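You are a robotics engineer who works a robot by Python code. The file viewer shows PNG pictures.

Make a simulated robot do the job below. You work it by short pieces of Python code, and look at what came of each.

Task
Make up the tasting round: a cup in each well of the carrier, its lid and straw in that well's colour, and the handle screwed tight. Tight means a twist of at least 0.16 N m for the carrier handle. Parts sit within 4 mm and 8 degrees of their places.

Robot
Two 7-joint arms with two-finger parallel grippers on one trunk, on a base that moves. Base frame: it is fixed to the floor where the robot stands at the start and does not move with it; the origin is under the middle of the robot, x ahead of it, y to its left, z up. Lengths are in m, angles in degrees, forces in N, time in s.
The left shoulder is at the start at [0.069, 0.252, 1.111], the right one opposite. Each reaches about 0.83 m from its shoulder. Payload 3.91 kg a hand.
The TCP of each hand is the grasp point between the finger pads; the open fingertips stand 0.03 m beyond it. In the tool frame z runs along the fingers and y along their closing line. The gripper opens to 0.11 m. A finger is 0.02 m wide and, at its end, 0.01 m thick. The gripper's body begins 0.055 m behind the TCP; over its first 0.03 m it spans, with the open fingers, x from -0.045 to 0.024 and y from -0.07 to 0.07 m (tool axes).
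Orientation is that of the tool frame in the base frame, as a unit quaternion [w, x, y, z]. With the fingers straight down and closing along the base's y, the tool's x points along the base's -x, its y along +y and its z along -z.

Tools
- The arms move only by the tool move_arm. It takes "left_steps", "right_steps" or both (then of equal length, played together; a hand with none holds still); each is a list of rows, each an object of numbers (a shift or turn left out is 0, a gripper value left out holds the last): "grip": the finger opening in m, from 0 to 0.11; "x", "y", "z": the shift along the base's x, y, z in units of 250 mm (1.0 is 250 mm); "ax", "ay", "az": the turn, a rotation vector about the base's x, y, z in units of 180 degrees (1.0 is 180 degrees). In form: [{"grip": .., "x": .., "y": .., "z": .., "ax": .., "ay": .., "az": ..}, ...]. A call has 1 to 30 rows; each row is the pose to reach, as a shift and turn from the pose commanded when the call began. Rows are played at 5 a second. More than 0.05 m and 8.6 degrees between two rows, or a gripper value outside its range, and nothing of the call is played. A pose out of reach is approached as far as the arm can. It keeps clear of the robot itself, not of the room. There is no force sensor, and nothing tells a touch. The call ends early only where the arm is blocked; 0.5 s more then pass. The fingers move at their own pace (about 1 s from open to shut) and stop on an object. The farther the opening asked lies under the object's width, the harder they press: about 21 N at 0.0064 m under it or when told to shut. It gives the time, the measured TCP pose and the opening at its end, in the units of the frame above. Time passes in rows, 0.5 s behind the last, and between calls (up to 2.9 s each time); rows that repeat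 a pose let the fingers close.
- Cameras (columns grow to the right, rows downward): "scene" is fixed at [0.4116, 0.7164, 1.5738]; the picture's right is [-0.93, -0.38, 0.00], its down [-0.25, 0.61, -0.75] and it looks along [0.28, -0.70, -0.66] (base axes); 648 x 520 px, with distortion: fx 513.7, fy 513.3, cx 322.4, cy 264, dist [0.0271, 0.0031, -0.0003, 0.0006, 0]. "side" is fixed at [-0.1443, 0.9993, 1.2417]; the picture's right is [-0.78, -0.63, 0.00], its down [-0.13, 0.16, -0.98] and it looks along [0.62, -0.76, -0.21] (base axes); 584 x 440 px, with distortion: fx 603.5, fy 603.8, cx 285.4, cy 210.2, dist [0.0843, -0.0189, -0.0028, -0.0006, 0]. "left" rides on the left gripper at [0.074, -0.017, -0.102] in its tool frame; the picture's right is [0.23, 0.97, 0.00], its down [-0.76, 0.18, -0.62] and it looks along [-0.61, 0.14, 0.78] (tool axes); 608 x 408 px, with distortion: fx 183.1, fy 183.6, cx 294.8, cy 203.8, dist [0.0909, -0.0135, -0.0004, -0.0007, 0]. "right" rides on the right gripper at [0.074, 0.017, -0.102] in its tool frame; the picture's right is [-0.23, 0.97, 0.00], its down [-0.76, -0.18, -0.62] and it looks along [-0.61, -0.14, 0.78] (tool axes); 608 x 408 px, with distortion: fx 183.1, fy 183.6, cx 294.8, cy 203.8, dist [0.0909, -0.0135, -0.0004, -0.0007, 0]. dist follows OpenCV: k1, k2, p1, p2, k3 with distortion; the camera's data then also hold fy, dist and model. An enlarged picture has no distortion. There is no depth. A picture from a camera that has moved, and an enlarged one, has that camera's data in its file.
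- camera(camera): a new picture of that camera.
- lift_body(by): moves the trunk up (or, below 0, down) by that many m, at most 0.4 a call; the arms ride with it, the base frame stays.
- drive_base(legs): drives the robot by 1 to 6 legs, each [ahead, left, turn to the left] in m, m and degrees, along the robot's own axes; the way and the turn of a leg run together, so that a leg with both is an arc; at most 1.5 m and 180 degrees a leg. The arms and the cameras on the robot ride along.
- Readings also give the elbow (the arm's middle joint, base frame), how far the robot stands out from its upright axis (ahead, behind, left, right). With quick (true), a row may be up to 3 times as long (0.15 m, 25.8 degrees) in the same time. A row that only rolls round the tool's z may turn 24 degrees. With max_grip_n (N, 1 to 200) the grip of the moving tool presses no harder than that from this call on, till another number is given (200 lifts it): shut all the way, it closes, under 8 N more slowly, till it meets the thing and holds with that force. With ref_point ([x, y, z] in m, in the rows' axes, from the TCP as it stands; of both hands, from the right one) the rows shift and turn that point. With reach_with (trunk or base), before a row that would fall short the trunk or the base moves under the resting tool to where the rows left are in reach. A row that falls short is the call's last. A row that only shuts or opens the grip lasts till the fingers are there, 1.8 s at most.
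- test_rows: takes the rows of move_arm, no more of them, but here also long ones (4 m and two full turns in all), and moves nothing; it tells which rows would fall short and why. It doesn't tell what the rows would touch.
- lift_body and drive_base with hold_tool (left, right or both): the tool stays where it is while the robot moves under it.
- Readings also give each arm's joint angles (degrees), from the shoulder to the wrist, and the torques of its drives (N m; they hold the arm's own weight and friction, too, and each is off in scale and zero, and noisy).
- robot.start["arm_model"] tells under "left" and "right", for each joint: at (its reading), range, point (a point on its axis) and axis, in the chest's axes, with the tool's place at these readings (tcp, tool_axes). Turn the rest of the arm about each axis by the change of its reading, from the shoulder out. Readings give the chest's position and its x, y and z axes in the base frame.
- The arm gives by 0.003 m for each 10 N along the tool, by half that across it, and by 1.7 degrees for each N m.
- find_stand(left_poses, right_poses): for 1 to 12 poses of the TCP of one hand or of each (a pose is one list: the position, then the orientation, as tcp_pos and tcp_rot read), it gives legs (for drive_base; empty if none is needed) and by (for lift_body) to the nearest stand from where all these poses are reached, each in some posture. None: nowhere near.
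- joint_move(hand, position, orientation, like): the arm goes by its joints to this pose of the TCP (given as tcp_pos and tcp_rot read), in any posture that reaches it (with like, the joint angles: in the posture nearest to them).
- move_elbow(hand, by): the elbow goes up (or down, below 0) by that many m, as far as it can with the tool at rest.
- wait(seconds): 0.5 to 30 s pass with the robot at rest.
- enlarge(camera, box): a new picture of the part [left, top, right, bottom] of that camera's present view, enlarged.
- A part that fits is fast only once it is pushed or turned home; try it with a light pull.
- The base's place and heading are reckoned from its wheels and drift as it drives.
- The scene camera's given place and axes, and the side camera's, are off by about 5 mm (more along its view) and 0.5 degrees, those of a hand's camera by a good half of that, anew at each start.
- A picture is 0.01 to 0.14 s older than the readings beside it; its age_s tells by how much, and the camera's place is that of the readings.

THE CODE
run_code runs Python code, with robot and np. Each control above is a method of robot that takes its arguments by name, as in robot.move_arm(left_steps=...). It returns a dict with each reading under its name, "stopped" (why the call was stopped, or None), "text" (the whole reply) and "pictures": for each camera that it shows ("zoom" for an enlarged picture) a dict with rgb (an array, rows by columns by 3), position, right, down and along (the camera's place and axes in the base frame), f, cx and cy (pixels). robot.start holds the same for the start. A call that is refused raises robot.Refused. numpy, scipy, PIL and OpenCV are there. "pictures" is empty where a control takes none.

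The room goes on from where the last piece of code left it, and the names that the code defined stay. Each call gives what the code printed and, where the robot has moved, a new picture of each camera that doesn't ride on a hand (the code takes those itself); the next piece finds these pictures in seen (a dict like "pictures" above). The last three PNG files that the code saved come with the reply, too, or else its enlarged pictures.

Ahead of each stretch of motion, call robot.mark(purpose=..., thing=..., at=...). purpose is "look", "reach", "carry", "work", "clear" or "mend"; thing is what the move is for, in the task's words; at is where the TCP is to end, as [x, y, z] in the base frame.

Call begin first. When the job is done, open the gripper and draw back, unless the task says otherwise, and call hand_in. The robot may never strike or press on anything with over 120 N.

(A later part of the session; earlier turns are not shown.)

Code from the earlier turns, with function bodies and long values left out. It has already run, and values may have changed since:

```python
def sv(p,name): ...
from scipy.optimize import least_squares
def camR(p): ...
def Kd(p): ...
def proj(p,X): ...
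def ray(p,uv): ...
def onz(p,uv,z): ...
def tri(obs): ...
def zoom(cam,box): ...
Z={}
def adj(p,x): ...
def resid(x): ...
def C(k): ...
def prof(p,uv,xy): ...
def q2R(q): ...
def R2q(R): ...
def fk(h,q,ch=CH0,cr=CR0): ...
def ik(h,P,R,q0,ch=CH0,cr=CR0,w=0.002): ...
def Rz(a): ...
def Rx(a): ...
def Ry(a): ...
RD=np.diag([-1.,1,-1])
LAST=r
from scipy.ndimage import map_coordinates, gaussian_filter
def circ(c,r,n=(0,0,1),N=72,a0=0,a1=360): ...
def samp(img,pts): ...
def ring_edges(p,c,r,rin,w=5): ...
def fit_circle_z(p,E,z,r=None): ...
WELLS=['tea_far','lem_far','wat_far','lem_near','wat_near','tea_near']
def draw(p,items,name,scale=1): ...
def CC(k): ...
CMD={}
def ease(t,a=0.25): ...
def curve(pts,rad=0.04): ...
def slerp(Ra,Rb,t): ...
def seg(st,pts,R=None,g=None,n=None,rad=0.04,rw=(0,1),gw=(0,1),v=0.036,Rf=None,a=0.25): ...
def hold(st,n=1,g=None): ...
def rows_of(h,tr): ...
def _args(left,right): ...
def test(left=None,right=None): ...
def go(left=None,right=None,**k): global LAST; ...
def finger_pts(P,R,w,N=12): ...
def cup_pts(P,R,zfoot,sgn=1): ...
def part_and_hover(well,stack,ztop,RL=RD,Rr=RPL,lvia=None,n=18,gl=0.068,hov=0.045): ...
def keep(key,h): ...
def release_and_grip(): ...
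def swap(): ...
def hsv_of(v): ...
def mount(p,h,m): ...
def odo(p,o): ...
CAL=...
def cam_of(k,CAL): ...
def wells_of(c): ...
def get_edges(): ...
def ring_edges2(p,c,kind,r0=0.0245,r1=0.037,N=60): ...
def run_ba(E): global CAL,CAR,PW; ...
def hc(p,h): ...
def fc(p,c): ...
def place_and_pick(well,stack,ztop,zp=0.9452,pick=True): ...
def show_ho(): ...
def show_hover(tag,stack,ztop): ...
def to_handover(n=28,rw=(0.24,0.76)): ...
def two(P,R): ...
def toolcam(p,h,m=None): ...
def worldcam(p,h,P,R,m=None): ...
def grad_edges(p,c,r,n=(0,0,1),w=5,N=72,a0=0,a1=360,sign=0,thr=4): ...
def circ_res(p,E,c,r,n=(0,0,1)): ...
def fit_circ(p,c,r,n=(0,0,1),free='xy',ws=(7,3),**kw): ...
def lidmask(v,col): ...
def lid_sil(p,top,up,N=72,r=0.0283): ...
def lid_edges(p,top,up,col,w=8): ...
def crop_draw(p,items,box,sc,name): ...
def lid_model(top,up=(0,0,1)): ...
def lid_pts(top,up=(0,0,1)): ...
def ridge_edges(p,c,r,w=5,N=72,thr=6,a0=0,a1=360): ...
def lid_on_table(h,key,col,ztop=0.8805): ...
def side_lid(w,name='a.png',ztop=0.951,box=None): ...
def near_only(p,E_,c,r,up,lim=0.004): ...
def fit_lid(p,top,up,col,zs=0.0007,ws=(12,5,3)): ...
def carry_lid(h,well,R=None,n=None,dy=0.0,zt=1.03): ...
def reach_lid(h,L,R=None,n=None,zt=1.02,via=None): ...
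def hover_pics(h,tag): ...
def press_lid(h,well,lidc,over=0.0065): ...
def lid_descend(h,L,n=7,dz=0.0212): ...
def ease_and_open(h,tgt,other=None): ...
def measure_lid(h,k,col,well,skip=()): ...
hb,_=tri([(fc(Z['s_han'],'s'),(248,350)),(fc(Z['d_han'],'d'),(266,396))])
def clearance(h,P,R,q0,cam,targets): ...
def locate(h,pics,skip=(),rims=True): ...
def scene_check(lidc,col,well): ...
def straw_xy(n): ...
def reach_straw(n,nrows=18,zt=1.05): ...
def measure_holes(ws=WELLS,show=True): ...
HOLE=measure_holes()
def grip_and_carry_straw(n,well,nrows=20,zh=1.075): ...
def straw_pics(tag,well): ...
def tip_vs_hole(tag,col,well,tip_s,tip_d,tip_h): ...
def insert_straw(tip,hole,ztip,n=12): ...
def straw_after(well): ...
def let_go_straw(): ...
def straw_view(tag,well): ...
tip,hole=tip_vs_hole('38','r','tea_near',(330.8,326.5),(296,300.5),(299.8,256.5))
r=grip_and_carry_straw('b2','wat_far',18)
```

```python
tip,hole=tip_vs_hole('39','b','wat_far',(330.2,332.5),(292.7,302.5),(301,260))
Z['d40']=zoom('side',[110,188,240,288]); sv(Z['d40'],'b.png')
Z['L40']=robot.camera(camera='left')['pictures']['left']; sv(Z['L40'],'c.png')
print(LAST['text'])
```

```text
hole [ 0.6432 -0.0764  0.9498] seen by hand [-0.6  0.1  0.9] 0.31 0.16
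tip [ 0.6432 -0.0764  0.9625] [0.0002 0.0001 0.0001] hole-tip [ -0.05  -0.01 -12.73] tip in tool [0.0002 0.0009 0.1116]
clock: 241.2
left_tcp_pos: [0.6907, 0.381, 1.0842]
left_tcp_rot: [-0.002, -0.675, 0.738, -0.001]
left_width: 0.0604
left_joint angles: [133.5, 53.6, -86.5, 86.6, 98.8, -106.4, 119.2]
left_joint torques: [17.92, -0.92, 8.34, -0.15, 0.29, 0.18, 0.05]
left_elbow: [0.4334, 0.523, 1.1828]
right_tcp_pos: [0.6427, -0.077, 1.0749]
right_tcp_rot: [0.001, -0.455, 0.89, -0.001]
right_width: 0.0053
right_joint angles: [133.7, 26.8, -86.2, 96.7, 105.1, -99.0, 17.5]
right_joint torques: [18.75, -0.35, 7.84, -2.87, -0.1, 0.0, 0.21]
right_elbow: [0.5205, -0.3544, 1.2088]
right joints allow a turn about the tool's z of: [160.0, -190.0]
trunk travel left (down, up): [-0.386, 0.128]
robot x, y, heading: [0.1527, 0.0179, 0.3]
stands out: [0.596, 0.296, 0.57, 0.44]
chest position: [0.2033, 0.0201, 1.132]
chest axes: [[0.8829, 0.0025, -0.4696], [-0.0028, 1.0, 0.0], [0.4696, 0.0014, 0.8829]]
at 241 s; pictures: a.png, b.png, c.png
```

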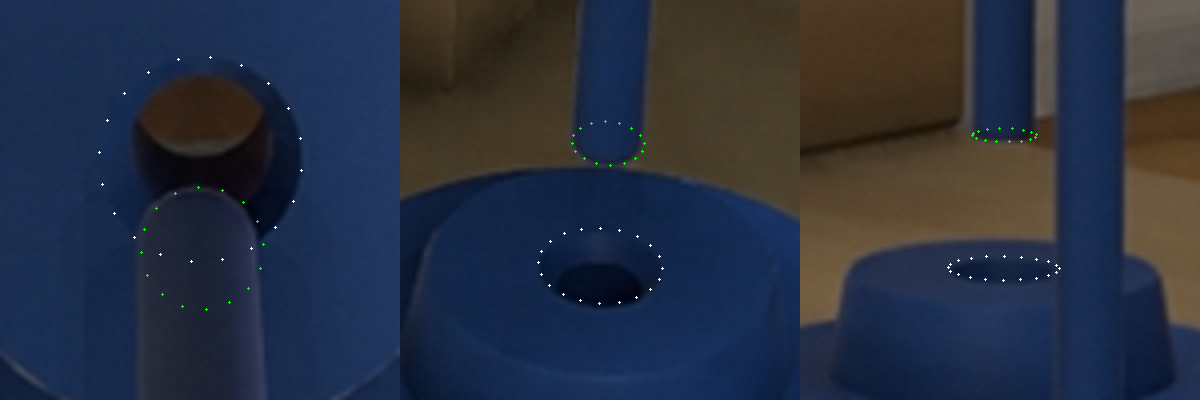

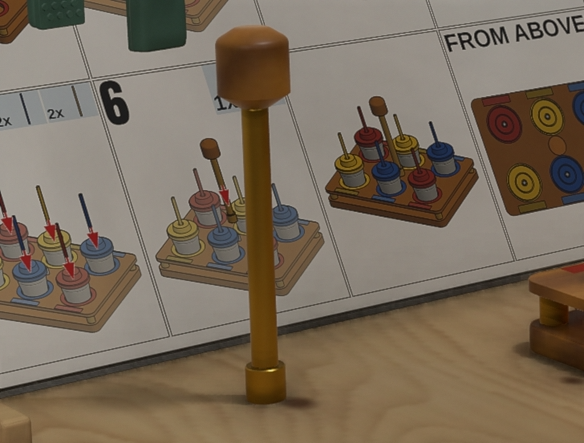

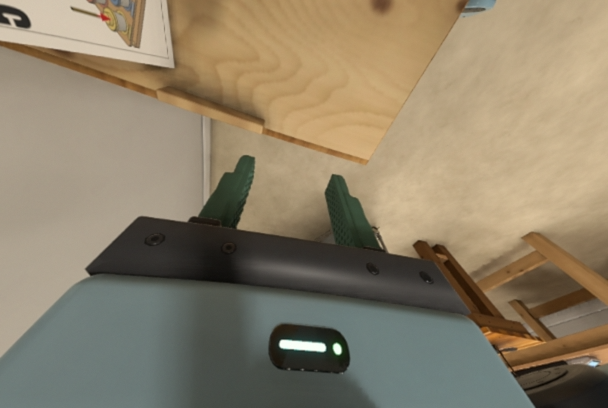

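```python
tipL,holeL=tip.copy(),hole.copy()
def han_pts(b,up=(0,0,1)):
    up=np.array(up,float); up/=np.linalg.norm(up); b=np.array(b,float)
    return np.concatenate([circ(b+up*z,r,up,N) for z,r,N in[(0,0.009,20),(0.014,0.009,20),(0.13,0.0058,12),(0.139,0.0158,30),(0.163,0.0158,30),(0.169,0.0095,20)]])
ps=fc(Z['s_han'],'s'); pd=fc(Z['d_han'],'d'); pr=cam_of('r_cup',CAL)
for nm,p,L in[('scene',ps,[(157,75),(254,85),(198,140),(230,137),(228,315),(258,312),(224,345),(272,342)]),('side',pd,[(217,70),(289.5,70),(242,115),(269,115),(252,355),(278,355),(246,385),(287,385)])]:
    print(nm,[prof(p,uv,hb).tolist() for uv in L])
b=np.array([hb[0],hb[1],0.863])
draw(ps,[(proj(ps,han_pts(b)),'lime')],'a.png',2); draw(pd,[(proj(pd,han_pts(b)),'lime')],'b.png',2); draw(pr,[(proj(pr,han_pts(b)),'lime')],'c.png',2)
```

```text
scene [[0.0152, 1.0225], [-0.0176, 1.0095], [0.0051, 0.9866], [-0.0063, 0.9852], [0.0054, 0.8877], [-0.0063, 0.886], [0.0089, 0.8703], [-0.0098, 0.8664]]
side [[0.0153, 1.0146], [-0.0159, 1.0134], [0.0054, 0.994], [-0.0063, 0.9935], [0.0054, 0.8838], [-0.006, 0.8831], [0.0086, 0.8699], [-0.0095, 0.8688]]
at 241 s; pictures: a.png, b.png, c.png
```

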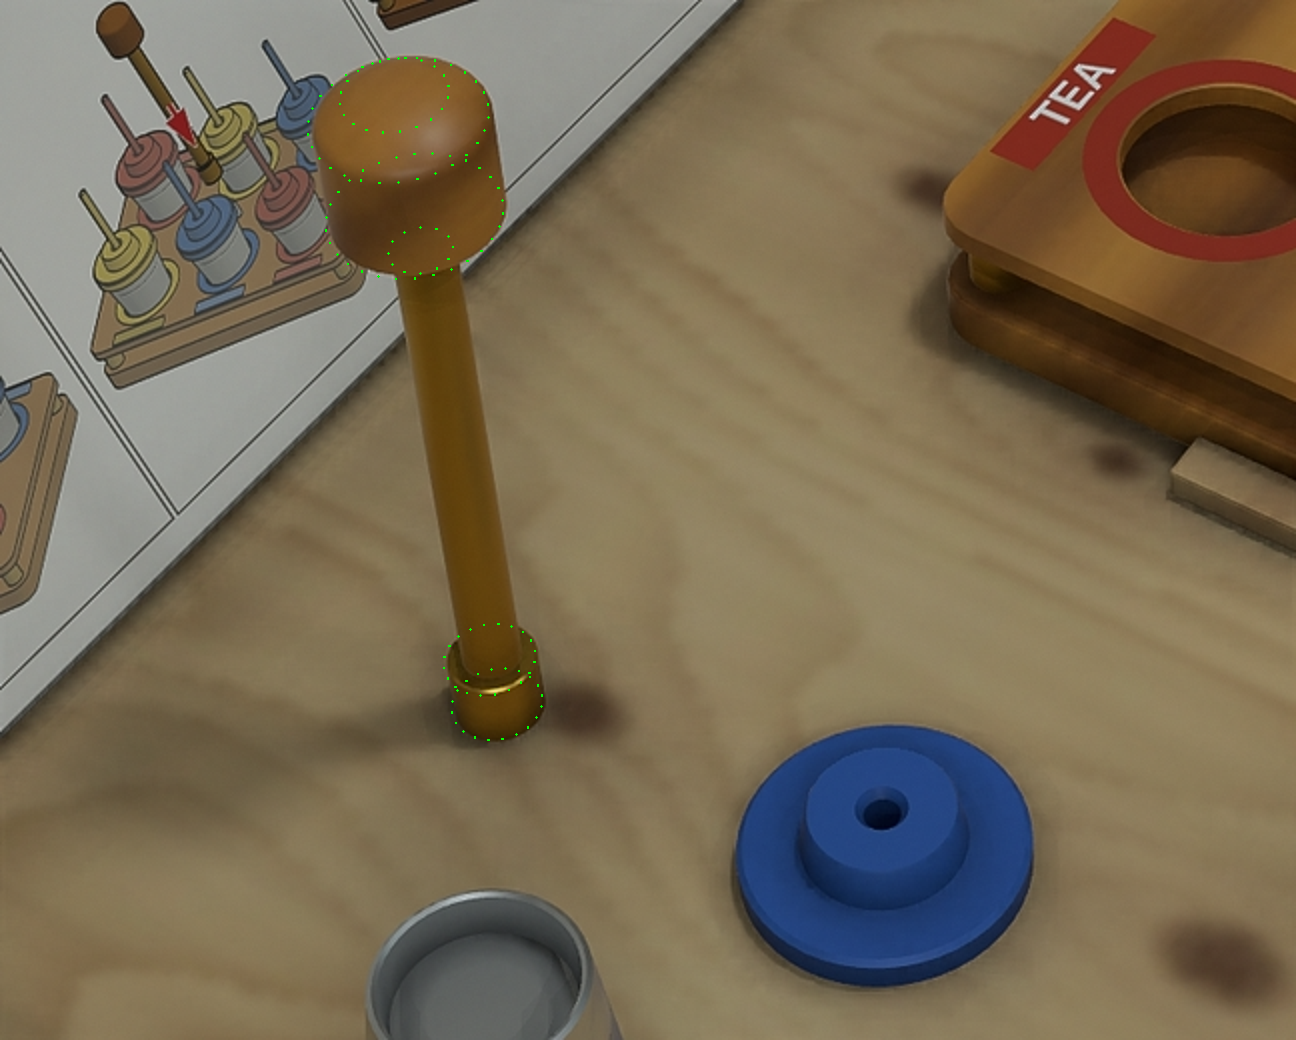

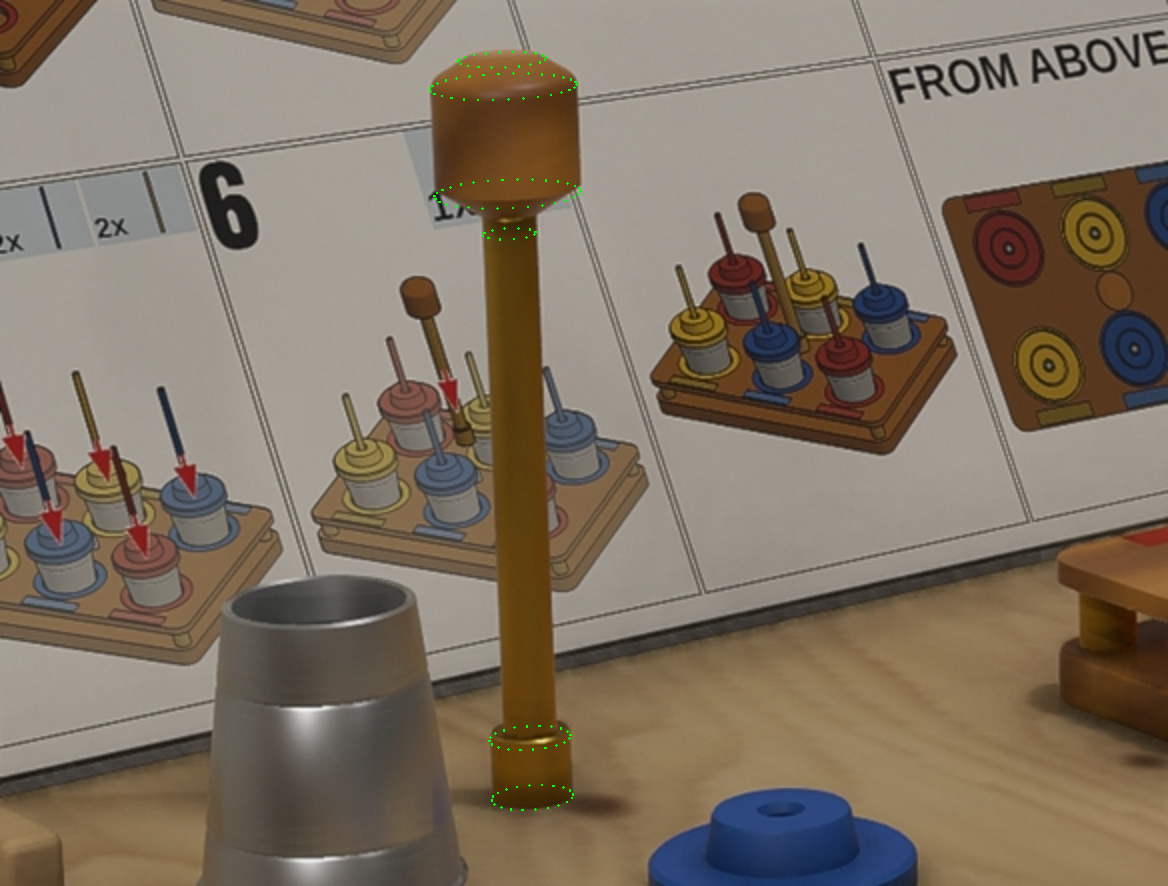

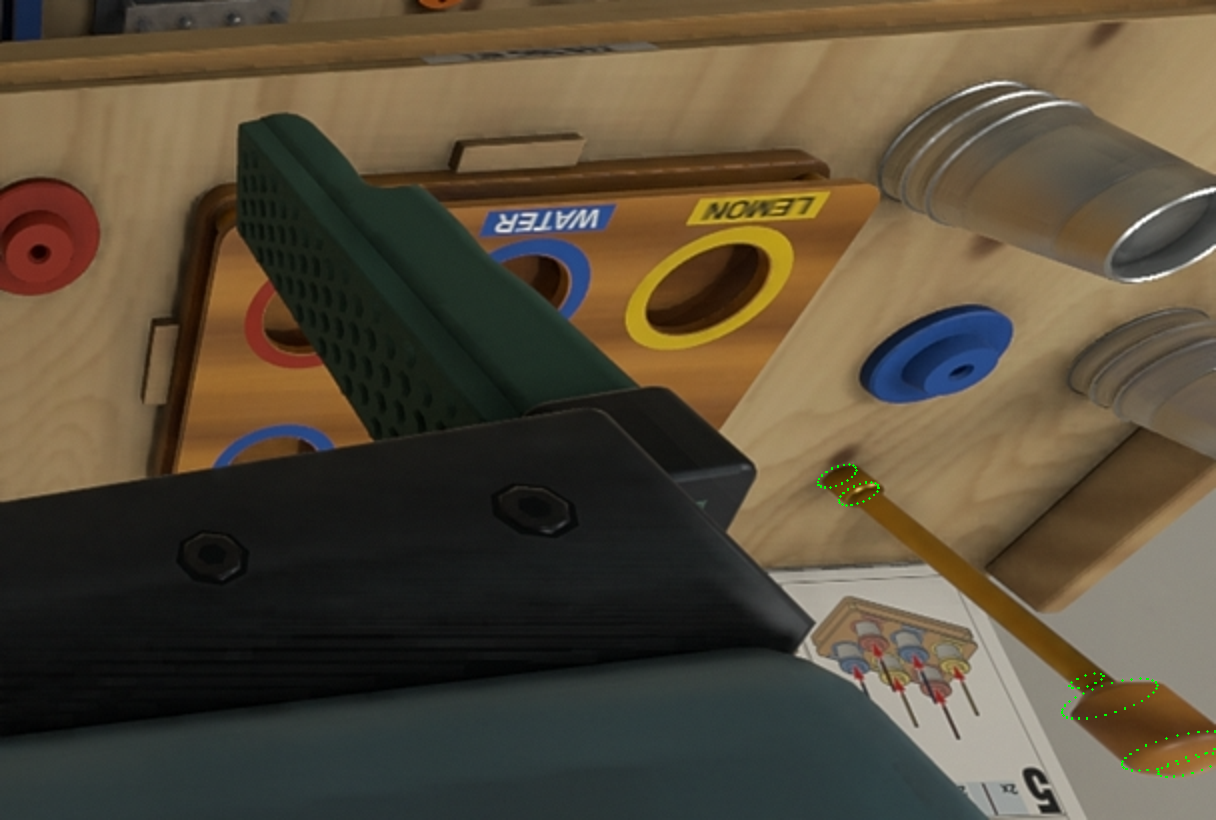

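```python
tr=insert_straw(tipL,holeL,0.8855)
HB=np.array([0.7610,0.2485,0.863])
tl=seg(CMD['left'],[[HB[0]+0.0005,HB[1]+0.001,1.08]],g=0.055,n=11)
r=go(tl,tr); straw_after('wat_far')
Z['L41c']=zoom('left',[215,80,385,230]); keep('L41c','left')
p=worldcam(Z['L41c'],'left',*CMD['left'][:2]); draw(p,[(proj(p,han_pts(HB)),'lime')],'c.png',2)
```

```text
t 244.3 stopped None
  left [0.7612 0.2501 1.0813] err mm [-0.3  0.6  1.3] deg [-0.  -0.   0.2] w 0.056 elb [0.5128, 0.4124, 1.1967] q [130.0, 30.3, -85.4, 68.7, 96.2, -103.9, 124.5] tq [21.39, 0.8, 7.67, 0.61, 0.27, 0.18, 0.05]
  right [ 0.6429 -0.0759  0.9989] err mm [-0.3  0.7  0.9] deg [-0.  -0.4  0.2] w 0.0053 elb [0.524, -0.3643, 1.1738] q [126.6, 28.1, -90.8, 101.0, 98.1, -91.8, 19.0] tq [17.0, -0.97, 6.91, -1.71, -0.09, 0.01, 0.19]
at 244 s; pictures: scene, side, b.png, a.png, c.png
```

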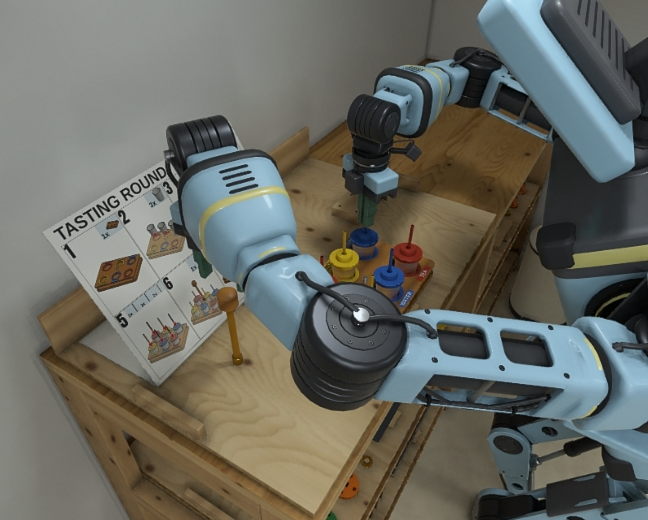

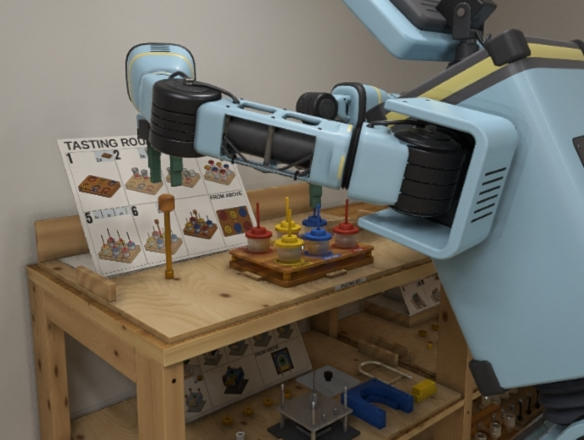

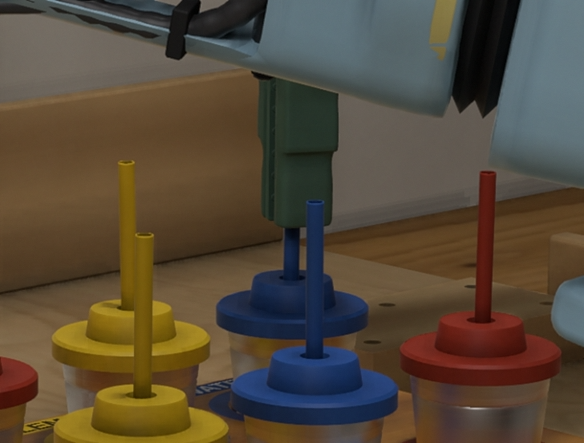

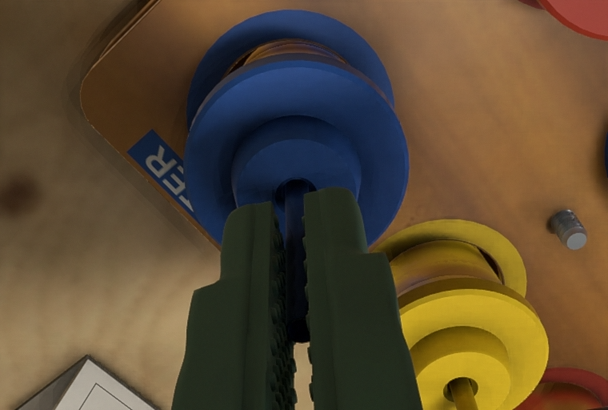

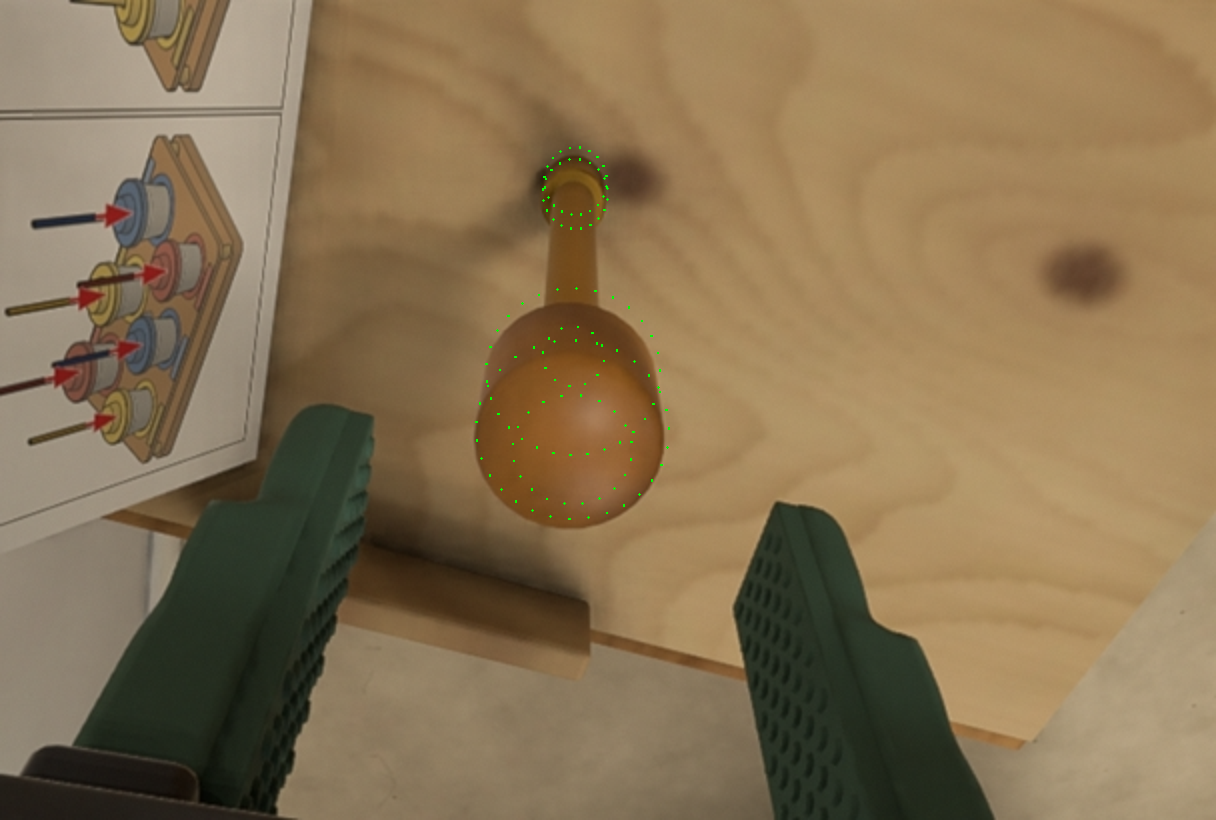

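```python
p=toolcam(Z['L41c'],'left'); zt=CMD['left'][0][2]+0.0005
up=np.array([0,0,-1.])
def fit_handle(p,b,items,ws=(7,4,3),free_z=False):
    b=np.array(b,float)
    for w in ws:
        sets=[]
        for z,r,side in items:
            c=b+up*z; E_=grad_edges(p,c,r,up,w=w,N=60,thr=2.5)
            if len(E_):
                v=ray(p,E_); o=np.array(p['position']); Q=o+v*(((c-o)@up)/(v@up))[:,None]; d=np.sum((Q-c)/r*(o-Q),1)
                E_=E_[d>0.0] if side>0 else E_[d<0.0]
            if len(E_): sets.append((E_,z,r))
        f=lambda x: np.concatenate([circ_res(p,e,b+np.r_[x[:2],x[2]*free_z]+up*z,r,up) for e,z,r in sets]+[x[2:]*300])
        s=least_squares(f,np.zeros(3),loss='cauchy',f_scale=0.6,x_scale=0.001); b=b+np.r_[s.x[:2],s.x[2]*free_z]
    return b,np.concatenate([q[0] for q in sets]),np.median(abs(s.fun))
KN=[(0.139,0.0158,1),(0.163,0.0158,-1)]
b1,E1,m=fit_handle(p,[-0.002,0,zt-0.863],KN); print(b1,m)
b2,E2,m=fit_handle(p,[-0.002,0,zt-0.863],KN,free_z=True); print(b2,m)
b3,E3,m=fit_handle(p,[-0.002,0,zt-0.863],[(0.0,0.009,1),(0.014,0.009,-1)],ws=(3,2)); print(b3,m)
crop_draw(p,[(proj(p,han_pts(b1,up)),'lime'),(E1,'red'),(E3,'red')],(210,60,370,280),5,'a.png')
```

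```text
[-0.0014  0.0003  0.2175] 0.5043244559648633
[-0.002   0.0004  0.219 ] 0.10400224246585112
[-0.0012  0.0003  0.2175] 0.2254673563160165
at 244 s; pictures: a.png
```

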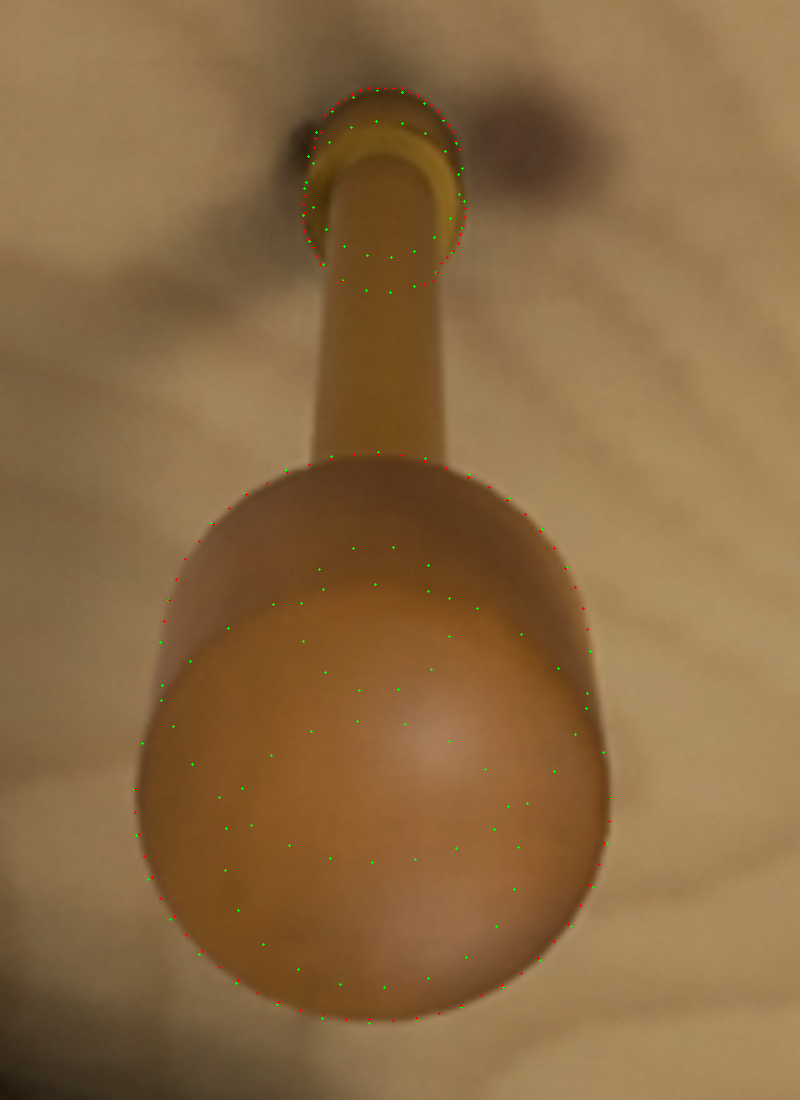

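```python
let_go_straw()
PL,RL,_=CMD['left']; Hh=PL+RL@[-0.0015,0.0003,0]; Hh[2]=1.0275
robot.mark(purpose='reach',thing='carrier handle',at=Hh.tolist())
tl=seg(CMD['left'],[Hh+[0,0,0.04],Hh],g=0.048,n=8,rad=0.006,a=0.35)
PR=CMD['right'][0]
tr=seg(CMD['right'],[[PR[0],PR[1],1.065],[0.635,-0.235,1.055]],Rz(5)@RD,g=0.07,n=13,rad=0.022,rw=(0.35,1.0),gw=(0.45,1.0))
r=go(tl,tr)
Z['L42c']=zoom('left',[215,80,385,230]); p=toolcam(Z['L42c'],'left')
b1,E1,m=fit_handle(p,[0,0,0.165],KN,free_z=True); print(b1,m)
b3,E3,m=fit_handle(p,[0,0,0.165],[(0.0,0.009,1),(0.014,0.009,-1)],ws=(3,2)); print(b3,m)
draw(p,[(proj(p,han_pts(b3,up)),'lime')],'a.png',1)
Z['R42']=robot.camera(camera='right')['pictures']['right']; sv(Z['R42'],'b.png')
p=fc(zoom('side',[238,185,368,280]),'d'); draw(p,[(proj(p,circ(HOLE[w]*[1,1,0]+[0,0,1.0018],0.003,N=8)),'lime') for w in WELLS],'c.png',2)
```

```text
t 244.8 stopped None
  right [ 0.6426 -0.0769  0.9977] err mm [-0.6 -0.3 -0.3] deg [ 0.  -0.3  0.2] w 0.0284 elb [0.5225, -0.3607, 1.1726] q [126.5, 28.2, -90.9, 101.1, 98.0, -91.7, 19.1] tq [19.16, -0.75, 8.19, -2.49, -0.04, -0.01, 0.17]
t 247.9 stopped None
  left [0.7628 0.2518 1.0278] err mm [1.5 0.8 0.3] deg [0.  0.2 0.2] w 0.048 elb [0.5108, 0.4253, 1.1693] q [126.8, 32.4, -88.3, 72.7, 95.3, -98.4, 125.7] tq [21.85, 0.33, 8.03, 0.55, 0.22, 0.14, 0.1]
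  right [ 0.6353 -0.236   1.0557] err mm [ 0.3 -1.   0.7] deg [-0.3 -0.   0.2] w 0.0699 elb [0.4417, -0.4722, 1.1913] q [135.2, 51.1, -91.1, 106.4, 103.8, -99.0, 51.4] tq [16.12, -3.34, 7.41, -2.87, 0.06, -0.07, 0.14]
[-0.0002  0.0005  0.1644] 0.26143585702808403
[0.0003 0.0002 0.165 ] 0.15857363829991888
at 248 s; pictures: scene, side, a.png, b.png, c.png
```

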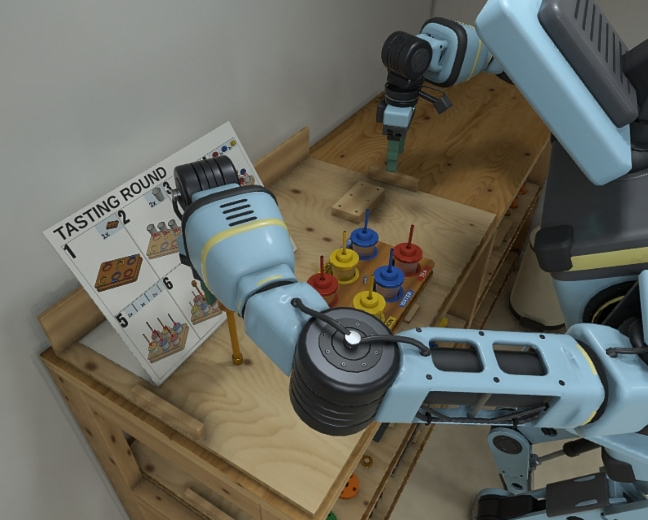

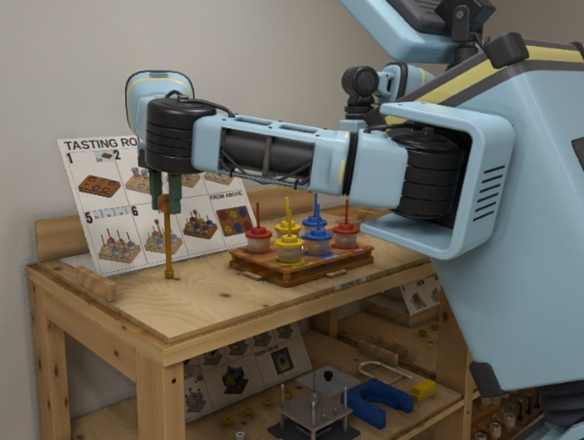

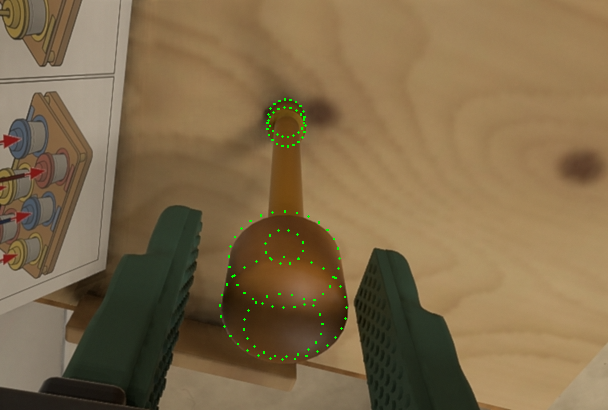

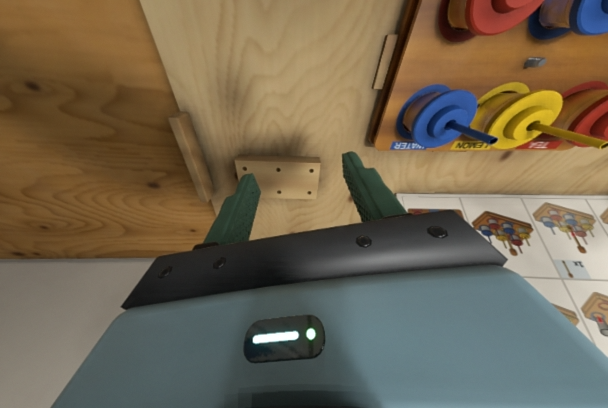

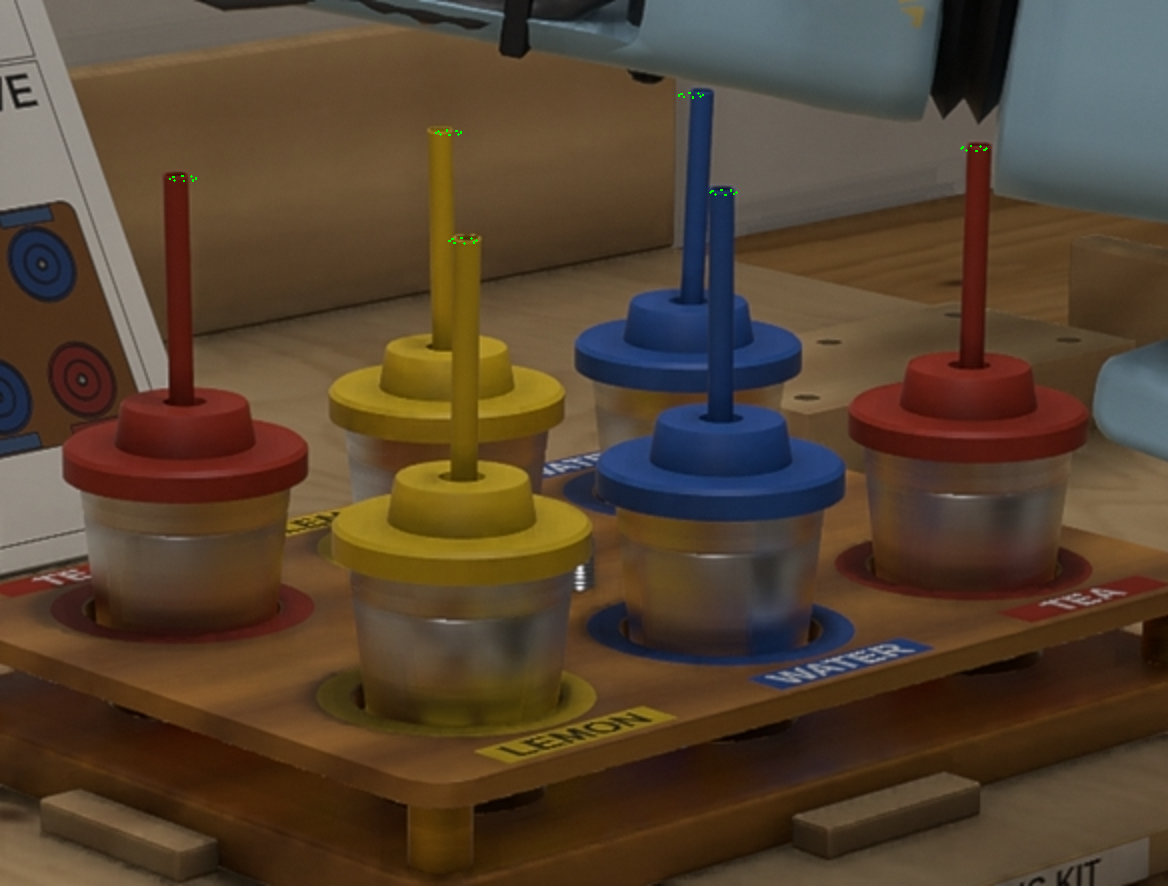

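```python
STUD=np.array([0.6105,0.0110,0.913])
r=go(hold(CMD['left'],1,g=0.0),max_grip_n=14); assert 0.027<r['left_width']<0.034
robot.mark(purpose='carry',thing='carrier handle',at=[0.6105,0.011,1.065])
PL=CMD['left'][0]
tl=seg(CMD['left'],[[PL[0],PL[1],1.085],[0.640,0.185,1.14],[STUD[0],STUD[1]+0.001,1.14],[STUD[0],STUD[1]+0.001,1.087]],Rz(72)@RD,n=24,rad=[0.04,0.04,0.025],rw=(0.2,0.8),a=0.25)
for P,R,g in tl:
    bz=P[2]-0.165; dl=min(np.linalg.norm((P-HOLE[w])[:2]) for w in WELLS)
    assert dl>0.044,(P,dl)
tt=test(tl); assert 'every row' in tt['text']
r=go(tl); print(r['text'])
Z['L43t']=zoom('left',[245,85,347,153]); Z['L43c']=zoom('left',[215,80,385,230]); Z['L43z']=zoom('left',[170,20,440,220]); Z['L43']=robot.camera(camera='left')['pictures']['left']
Z['R43']=zoom('right',[490,25,592,93])
sv(Z['L43t'],'a.png'); sv(Z['L43z'],'b.png'); sv(Z['R43'],'c.png')
```

```text
t 249.0 stopped None
  left [0.763  0.2518 1.0279] err mm [1.7 0.8 0.4] deg [-0.  -0.   0.2] w 0.031 elb [0.5108, 0.4253, 1.1693] q [126.8, 32.4, -88.3, 72.7, 95.2, -98.4, 125.7] tq [21.61, 0.4, 7.79, 0.01, 0.24, 0.18, 0.06]
every row is in reach
t 254.1 stopped None
  left [0.6118 0.0129 1.0882] err mm [1.3 0.9 1.2] deg [ 0.1 -0.1  0. ] w 0.031 elb [0.5305, 0.3089, 1.239] q [137.4, 11.1, -88.4, 90.4, 109.4, -95.2, 152.3] tq [19.02, 3.14, 8.19, -1.71, 0.17, 0.19, 0.05]
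clock: 254.1
left_tcp_pos: [0.6118, 0.0129, 1.0882]
left_tcp_rot: [0.001, -0.588, 0.809, 0.0]
left_width: 0.031
left_joint angles: [137.4, 11.1, -88.4, 90.4, 109.4, -95.2, 152.3]
left_joint torques: [19.02, 3.14, 8.19, -1.71, 0.17, 0.19, 0.05]
left_elbow: [0.5305, 0.3089, 1.239]
right_tcp_pos: [0.6342, -0.2348, 1.0558]
right_tcp_rot: [0.0, -0.045, 0.999, -0.003]
right_width: 0.0699
right_joint angles: [134.7, 51.0, -91.3, 106.6, 103.5, -98.6, 51.4]
right_joint torques: [16.4, -2.91, 7.66, -2.95, -0.04, 0.01, 0.1]
right_elbow: [0.4461, -0.4714, 1.1934]
left joints allow a turn about the tool's z of: [320.0, -20.0]
trunk travel left (down, up): [-0.391, 0.123]
robot x, y, heading: [0.1528, 0.0179, 0.3]
stands out: [0.532, 0.294, 0.344, 0.559]
chest position: [0.2024, 0.02, 1.1371]
chest axes: [[0.8857, 0.0025, -0.4643], [-0.0028, 1.0, 0.0], [0.4643, 0.0013, 0.8857]]
at 254 s; pictures: scene, side, a.png, b.png, c.png
```

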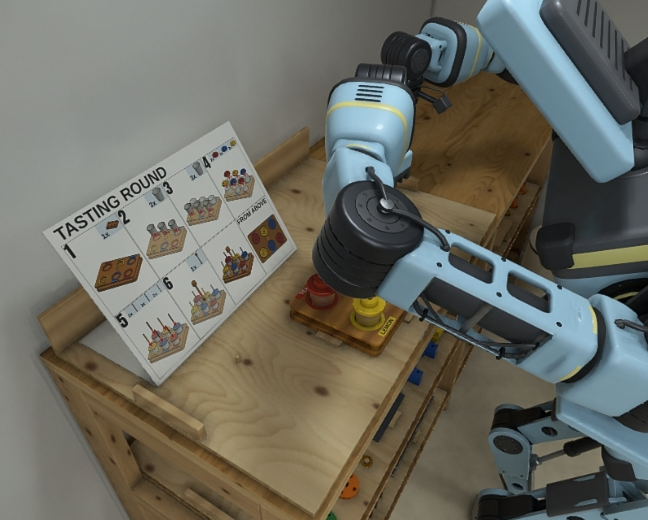

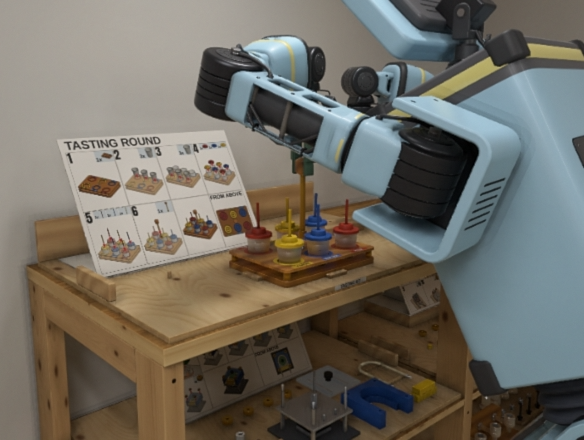

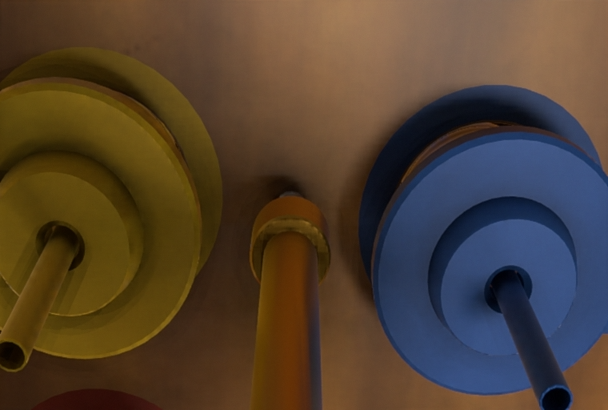

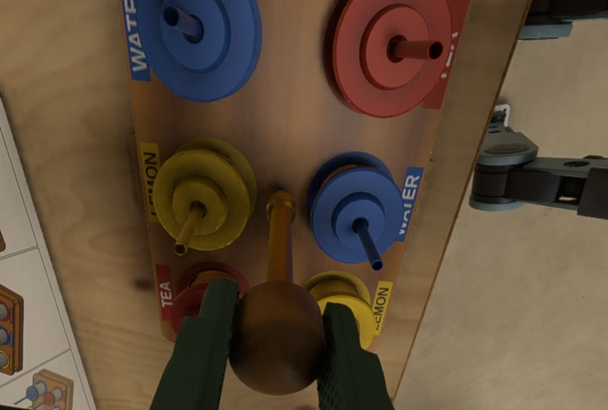

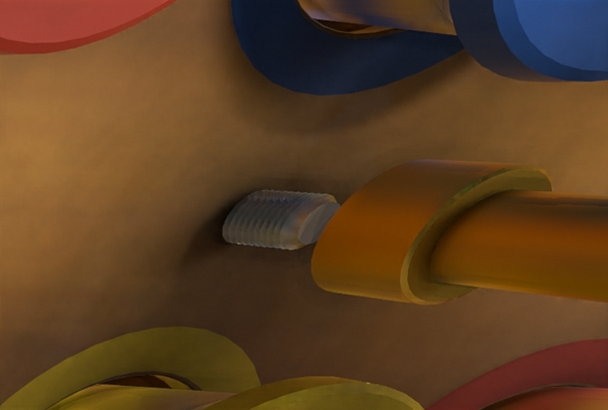

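```python
def stud_pts(s): return np.r_[circ([s[0],s[1],0.8998],0.0037,N=20),circ([s[0],s[1],0.9105],0.0037,N=20),circ([s[0],s[1],0.913],0.0028,N=14)]
def sock_pts(b): return np.r_[circ(b,0.009,N=36),circ(np.array(b)+[0,0,0.0135],0.009,N=36),circ(np.array(b)+[0,0,0.014],0.0058,N=20)]
PL,RL=locate('left',[Z['L43z'],Z['L43t']],skip=('wat_far','tea_near'),rims=False)
pl=worldcam(Z['L43t'],'left',PL,RL)
for w,c in(('lem_far','y'),('wat_near','b')):
    t,_,m=fit_lid(worldcam(Z['L43c'],'left',PL,RL),HOLE[w]*[1,1,0]+[0,0,0.9498],[0,0,1],c,0.0003); print(w,((t-HOLE[w])*1000).round(1),m)
pt=toolcam(Z['L43t'],'left')
b3,E3,m=fit_handle(pt,[0,0,0.1648],[(0.0,0.009,1),(0.0135,0.009,-1)],ws=(6,3,2)); print('socket in tool',b3,m)
b1,E1,m=fit_handle(toolcam(Z['L43c'],'left'),[0,0,0.1648],KN); print('knob',b1,m)
B=PL+RL@b3; print('socket',B,'stud-socket',((STUD-B)*1000).round(2))
crop_draw(pl,[(proj(pl,stud_pts(STUD)),'lime'),(proj(pl,sock_pts(B)),'white')],(230,160,350,300),7,'a.png')
PR=0.5*(CMD['right'][0]+np.array(LAST['right_tcp_pos'])); pr=worldcam(Z['R43'],'right',PR,q2R(LAST['right_tcp_rot']))
crop_draw(pr,[(proj(pr,stud_pts(STUD)),'lime'),(proj(pr,sock_pts(B)),'white')],(200,130,600,330),3,'b.png')
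```

```text
locate left [('tea_far', 7, 0.27), ('lem_far', 13, 0.08), ('lem_near', 24, 0.21), ('wat_near', 13, 0.5), ('lem_far', 21, 0.17), ('wat_near', 7, 9.75)] pose-cmd [ 0.17 -0.52  1.31] [ 0.06 -0.07  0.06]
lem_far [-0.2  0.5  1.4] 0.26379001830240106
wat_near [ 0.2 -0.2  0.7] 0.15589212970923239
socket in tool [0.0003 0.0003 0.1648] 0.18507441346510467
knob [-0.0004 -0.0001  0.1648] 0.23765504444148644
socket [0.6105 0.0114 0.9235] stud-socket [  0.04  -0.43 -10.51]
at 254 s; pictures: a.png, b.png
```

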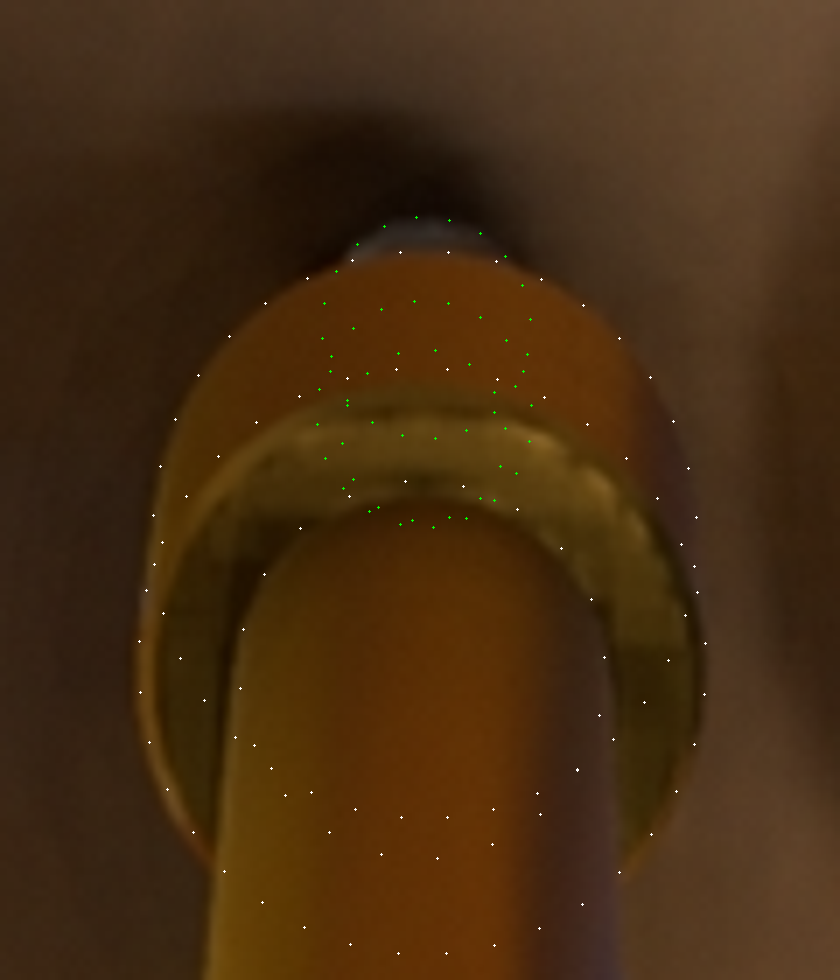

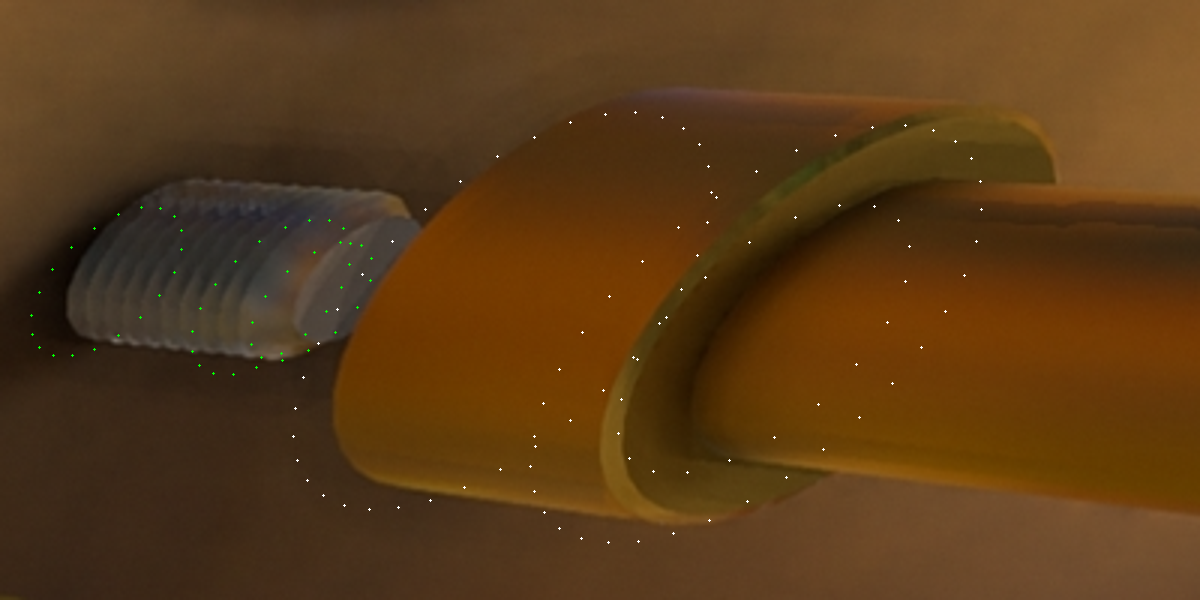

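```python
# anchor the right camera on the stud
def rcam(k):
    p=worldcam(k,'right',PRk,RRk); p['position']=p['position']+DR; return p
PRk,RRk=PR.copy(),q2R(LAST['right_tcp_rot']); DR=np.zeros(3)
s0=np.array([STUD[0],STUD[1],0.8998]); uv=proj(rcam(Z['R43']),s0)[0]+[37/3,-21/3]; DR=s0-onz(rcam(Z['R43']),uv,0.8998)[0]; print(DR)
def socket_z(name='a.png',z0=0.91):
    k=zoom('right',[490,25,592,93]); p=rcam(k); img=k['rgb'].astype(float)
    # the socket's near lower edge along the stud's axis
    zs=np.arange(0.897,0.93,0.0001); d=np.array(p['position'])[:2]-STUD[:2]; d/=np.linalg.norm(d); sc=np.zeros(len(zs))
    for a in(-50,-35,35,50):
        o=(Rz(a)@np.r_[d,0])[:2]*0.009; v=samp(img,proj(p,np.c_[np.tile(STUD[:2]+o,(len(zs),1)),zs])); sat=(v[:,0]-v[:,2])/(v.sum(1)+1)
        sc+=np.gradient(gaussian_filter(sat,2))
    z=zs[np.argmax(sc)]; crop_draw(p,[(proj(p,stud_pts(STUD)),'lime'),(proj(p,sock_pts([STUD[0],STUD[1],z])),'white')],(150,120,600,330),2,name); return z
print('socket z before',socket_z('b.png'))
robot.mark(purpose='work',thing='carrier handle, onto the stud',at=[0.6105,0.011,1.07])
tgt=CMD['left'][0]+[0,-0.0004,-0.0145]
tl=seg(CMD['left'],[tgt],n=5,a=0.4); tl+=hold(tl[-1],1)
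r=go(tl); print('socket z',socket_z())
```

```text
[ 0.0008 -0.0016  0.    ]
socket z before 0.9237999999999971
t 255.5 stopped None
  left [0.6103 0.0119 1.0709] err mm [-0.2  0.3 -1.6] deg [ 0.1 -0.1  0. ] w 0.031 elb [0.5344, 0.3101, 1.2322] q [136.4, 11.4, -89.9, 91.6, 108.6, -93.3, 152.7] tq [19.06, 2.76, 8.43, -1.11, 0.18, 0.16, 0.09]
socket z 0.9085999999999987
at 256 s; pictures: scene, side, b.png, a.png
```

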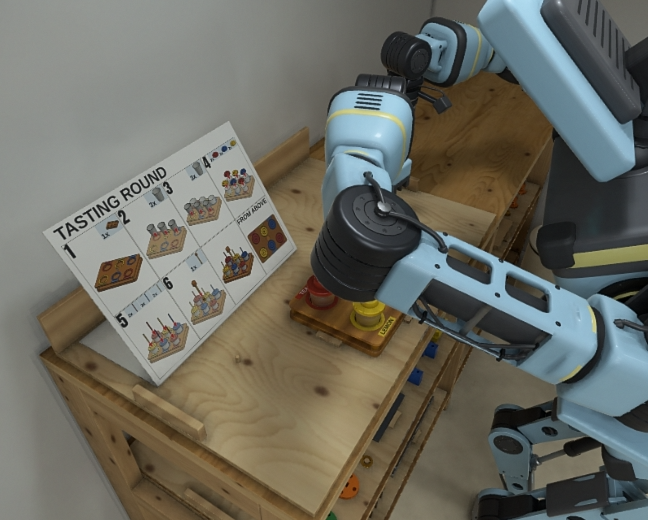

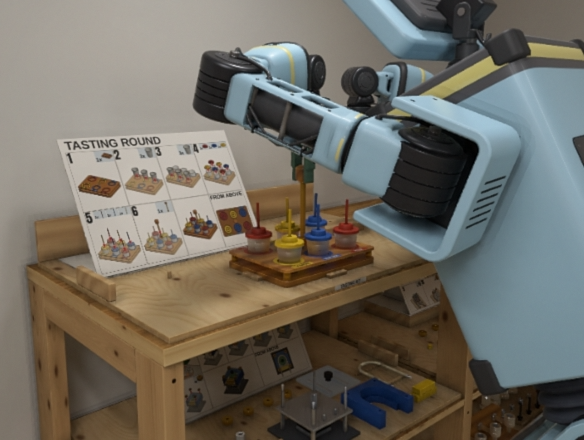

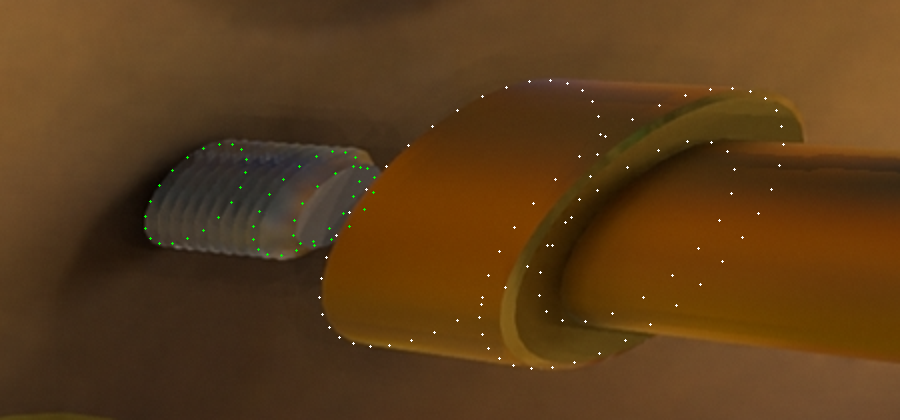

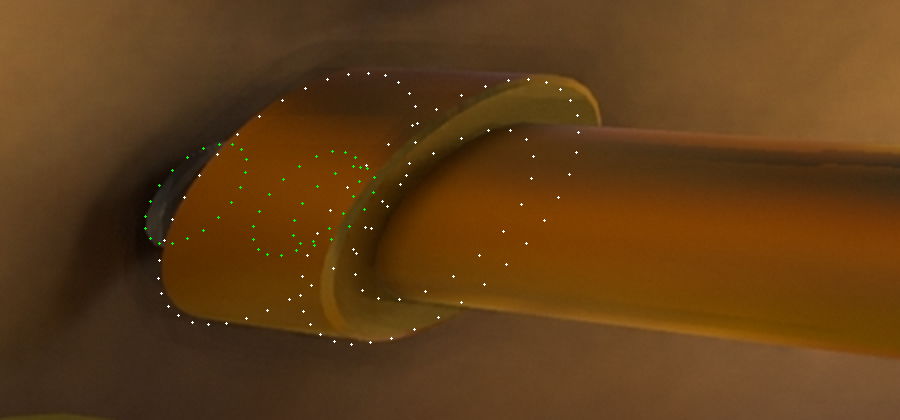

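```python
tl=seg(CMD['left'],[CMD['left'][0]+[0,0,-0.005]],n=3); tl+=hold(tl[-1],1)
r=go(tl); print('socket z',socket_z())
```

```text
t 256.4 stopped None
  left [0.6119 0.0127 1.0687] err mm [1.4 1.1 1.2] deg [-0.  -0.2  0. ] w 0.031 elb [0.5343, 0.3107, 1.2334] q [136.1, 11.4, -90.1, 91.9, 108.2, -93.0, 152.8] tq [18.03, 2.38, 7.68, -1.41, 0.24, 0.26, 0.06]
socket z 0.9037999999999993
at 256 s; pictures: scene, side, a.png
```

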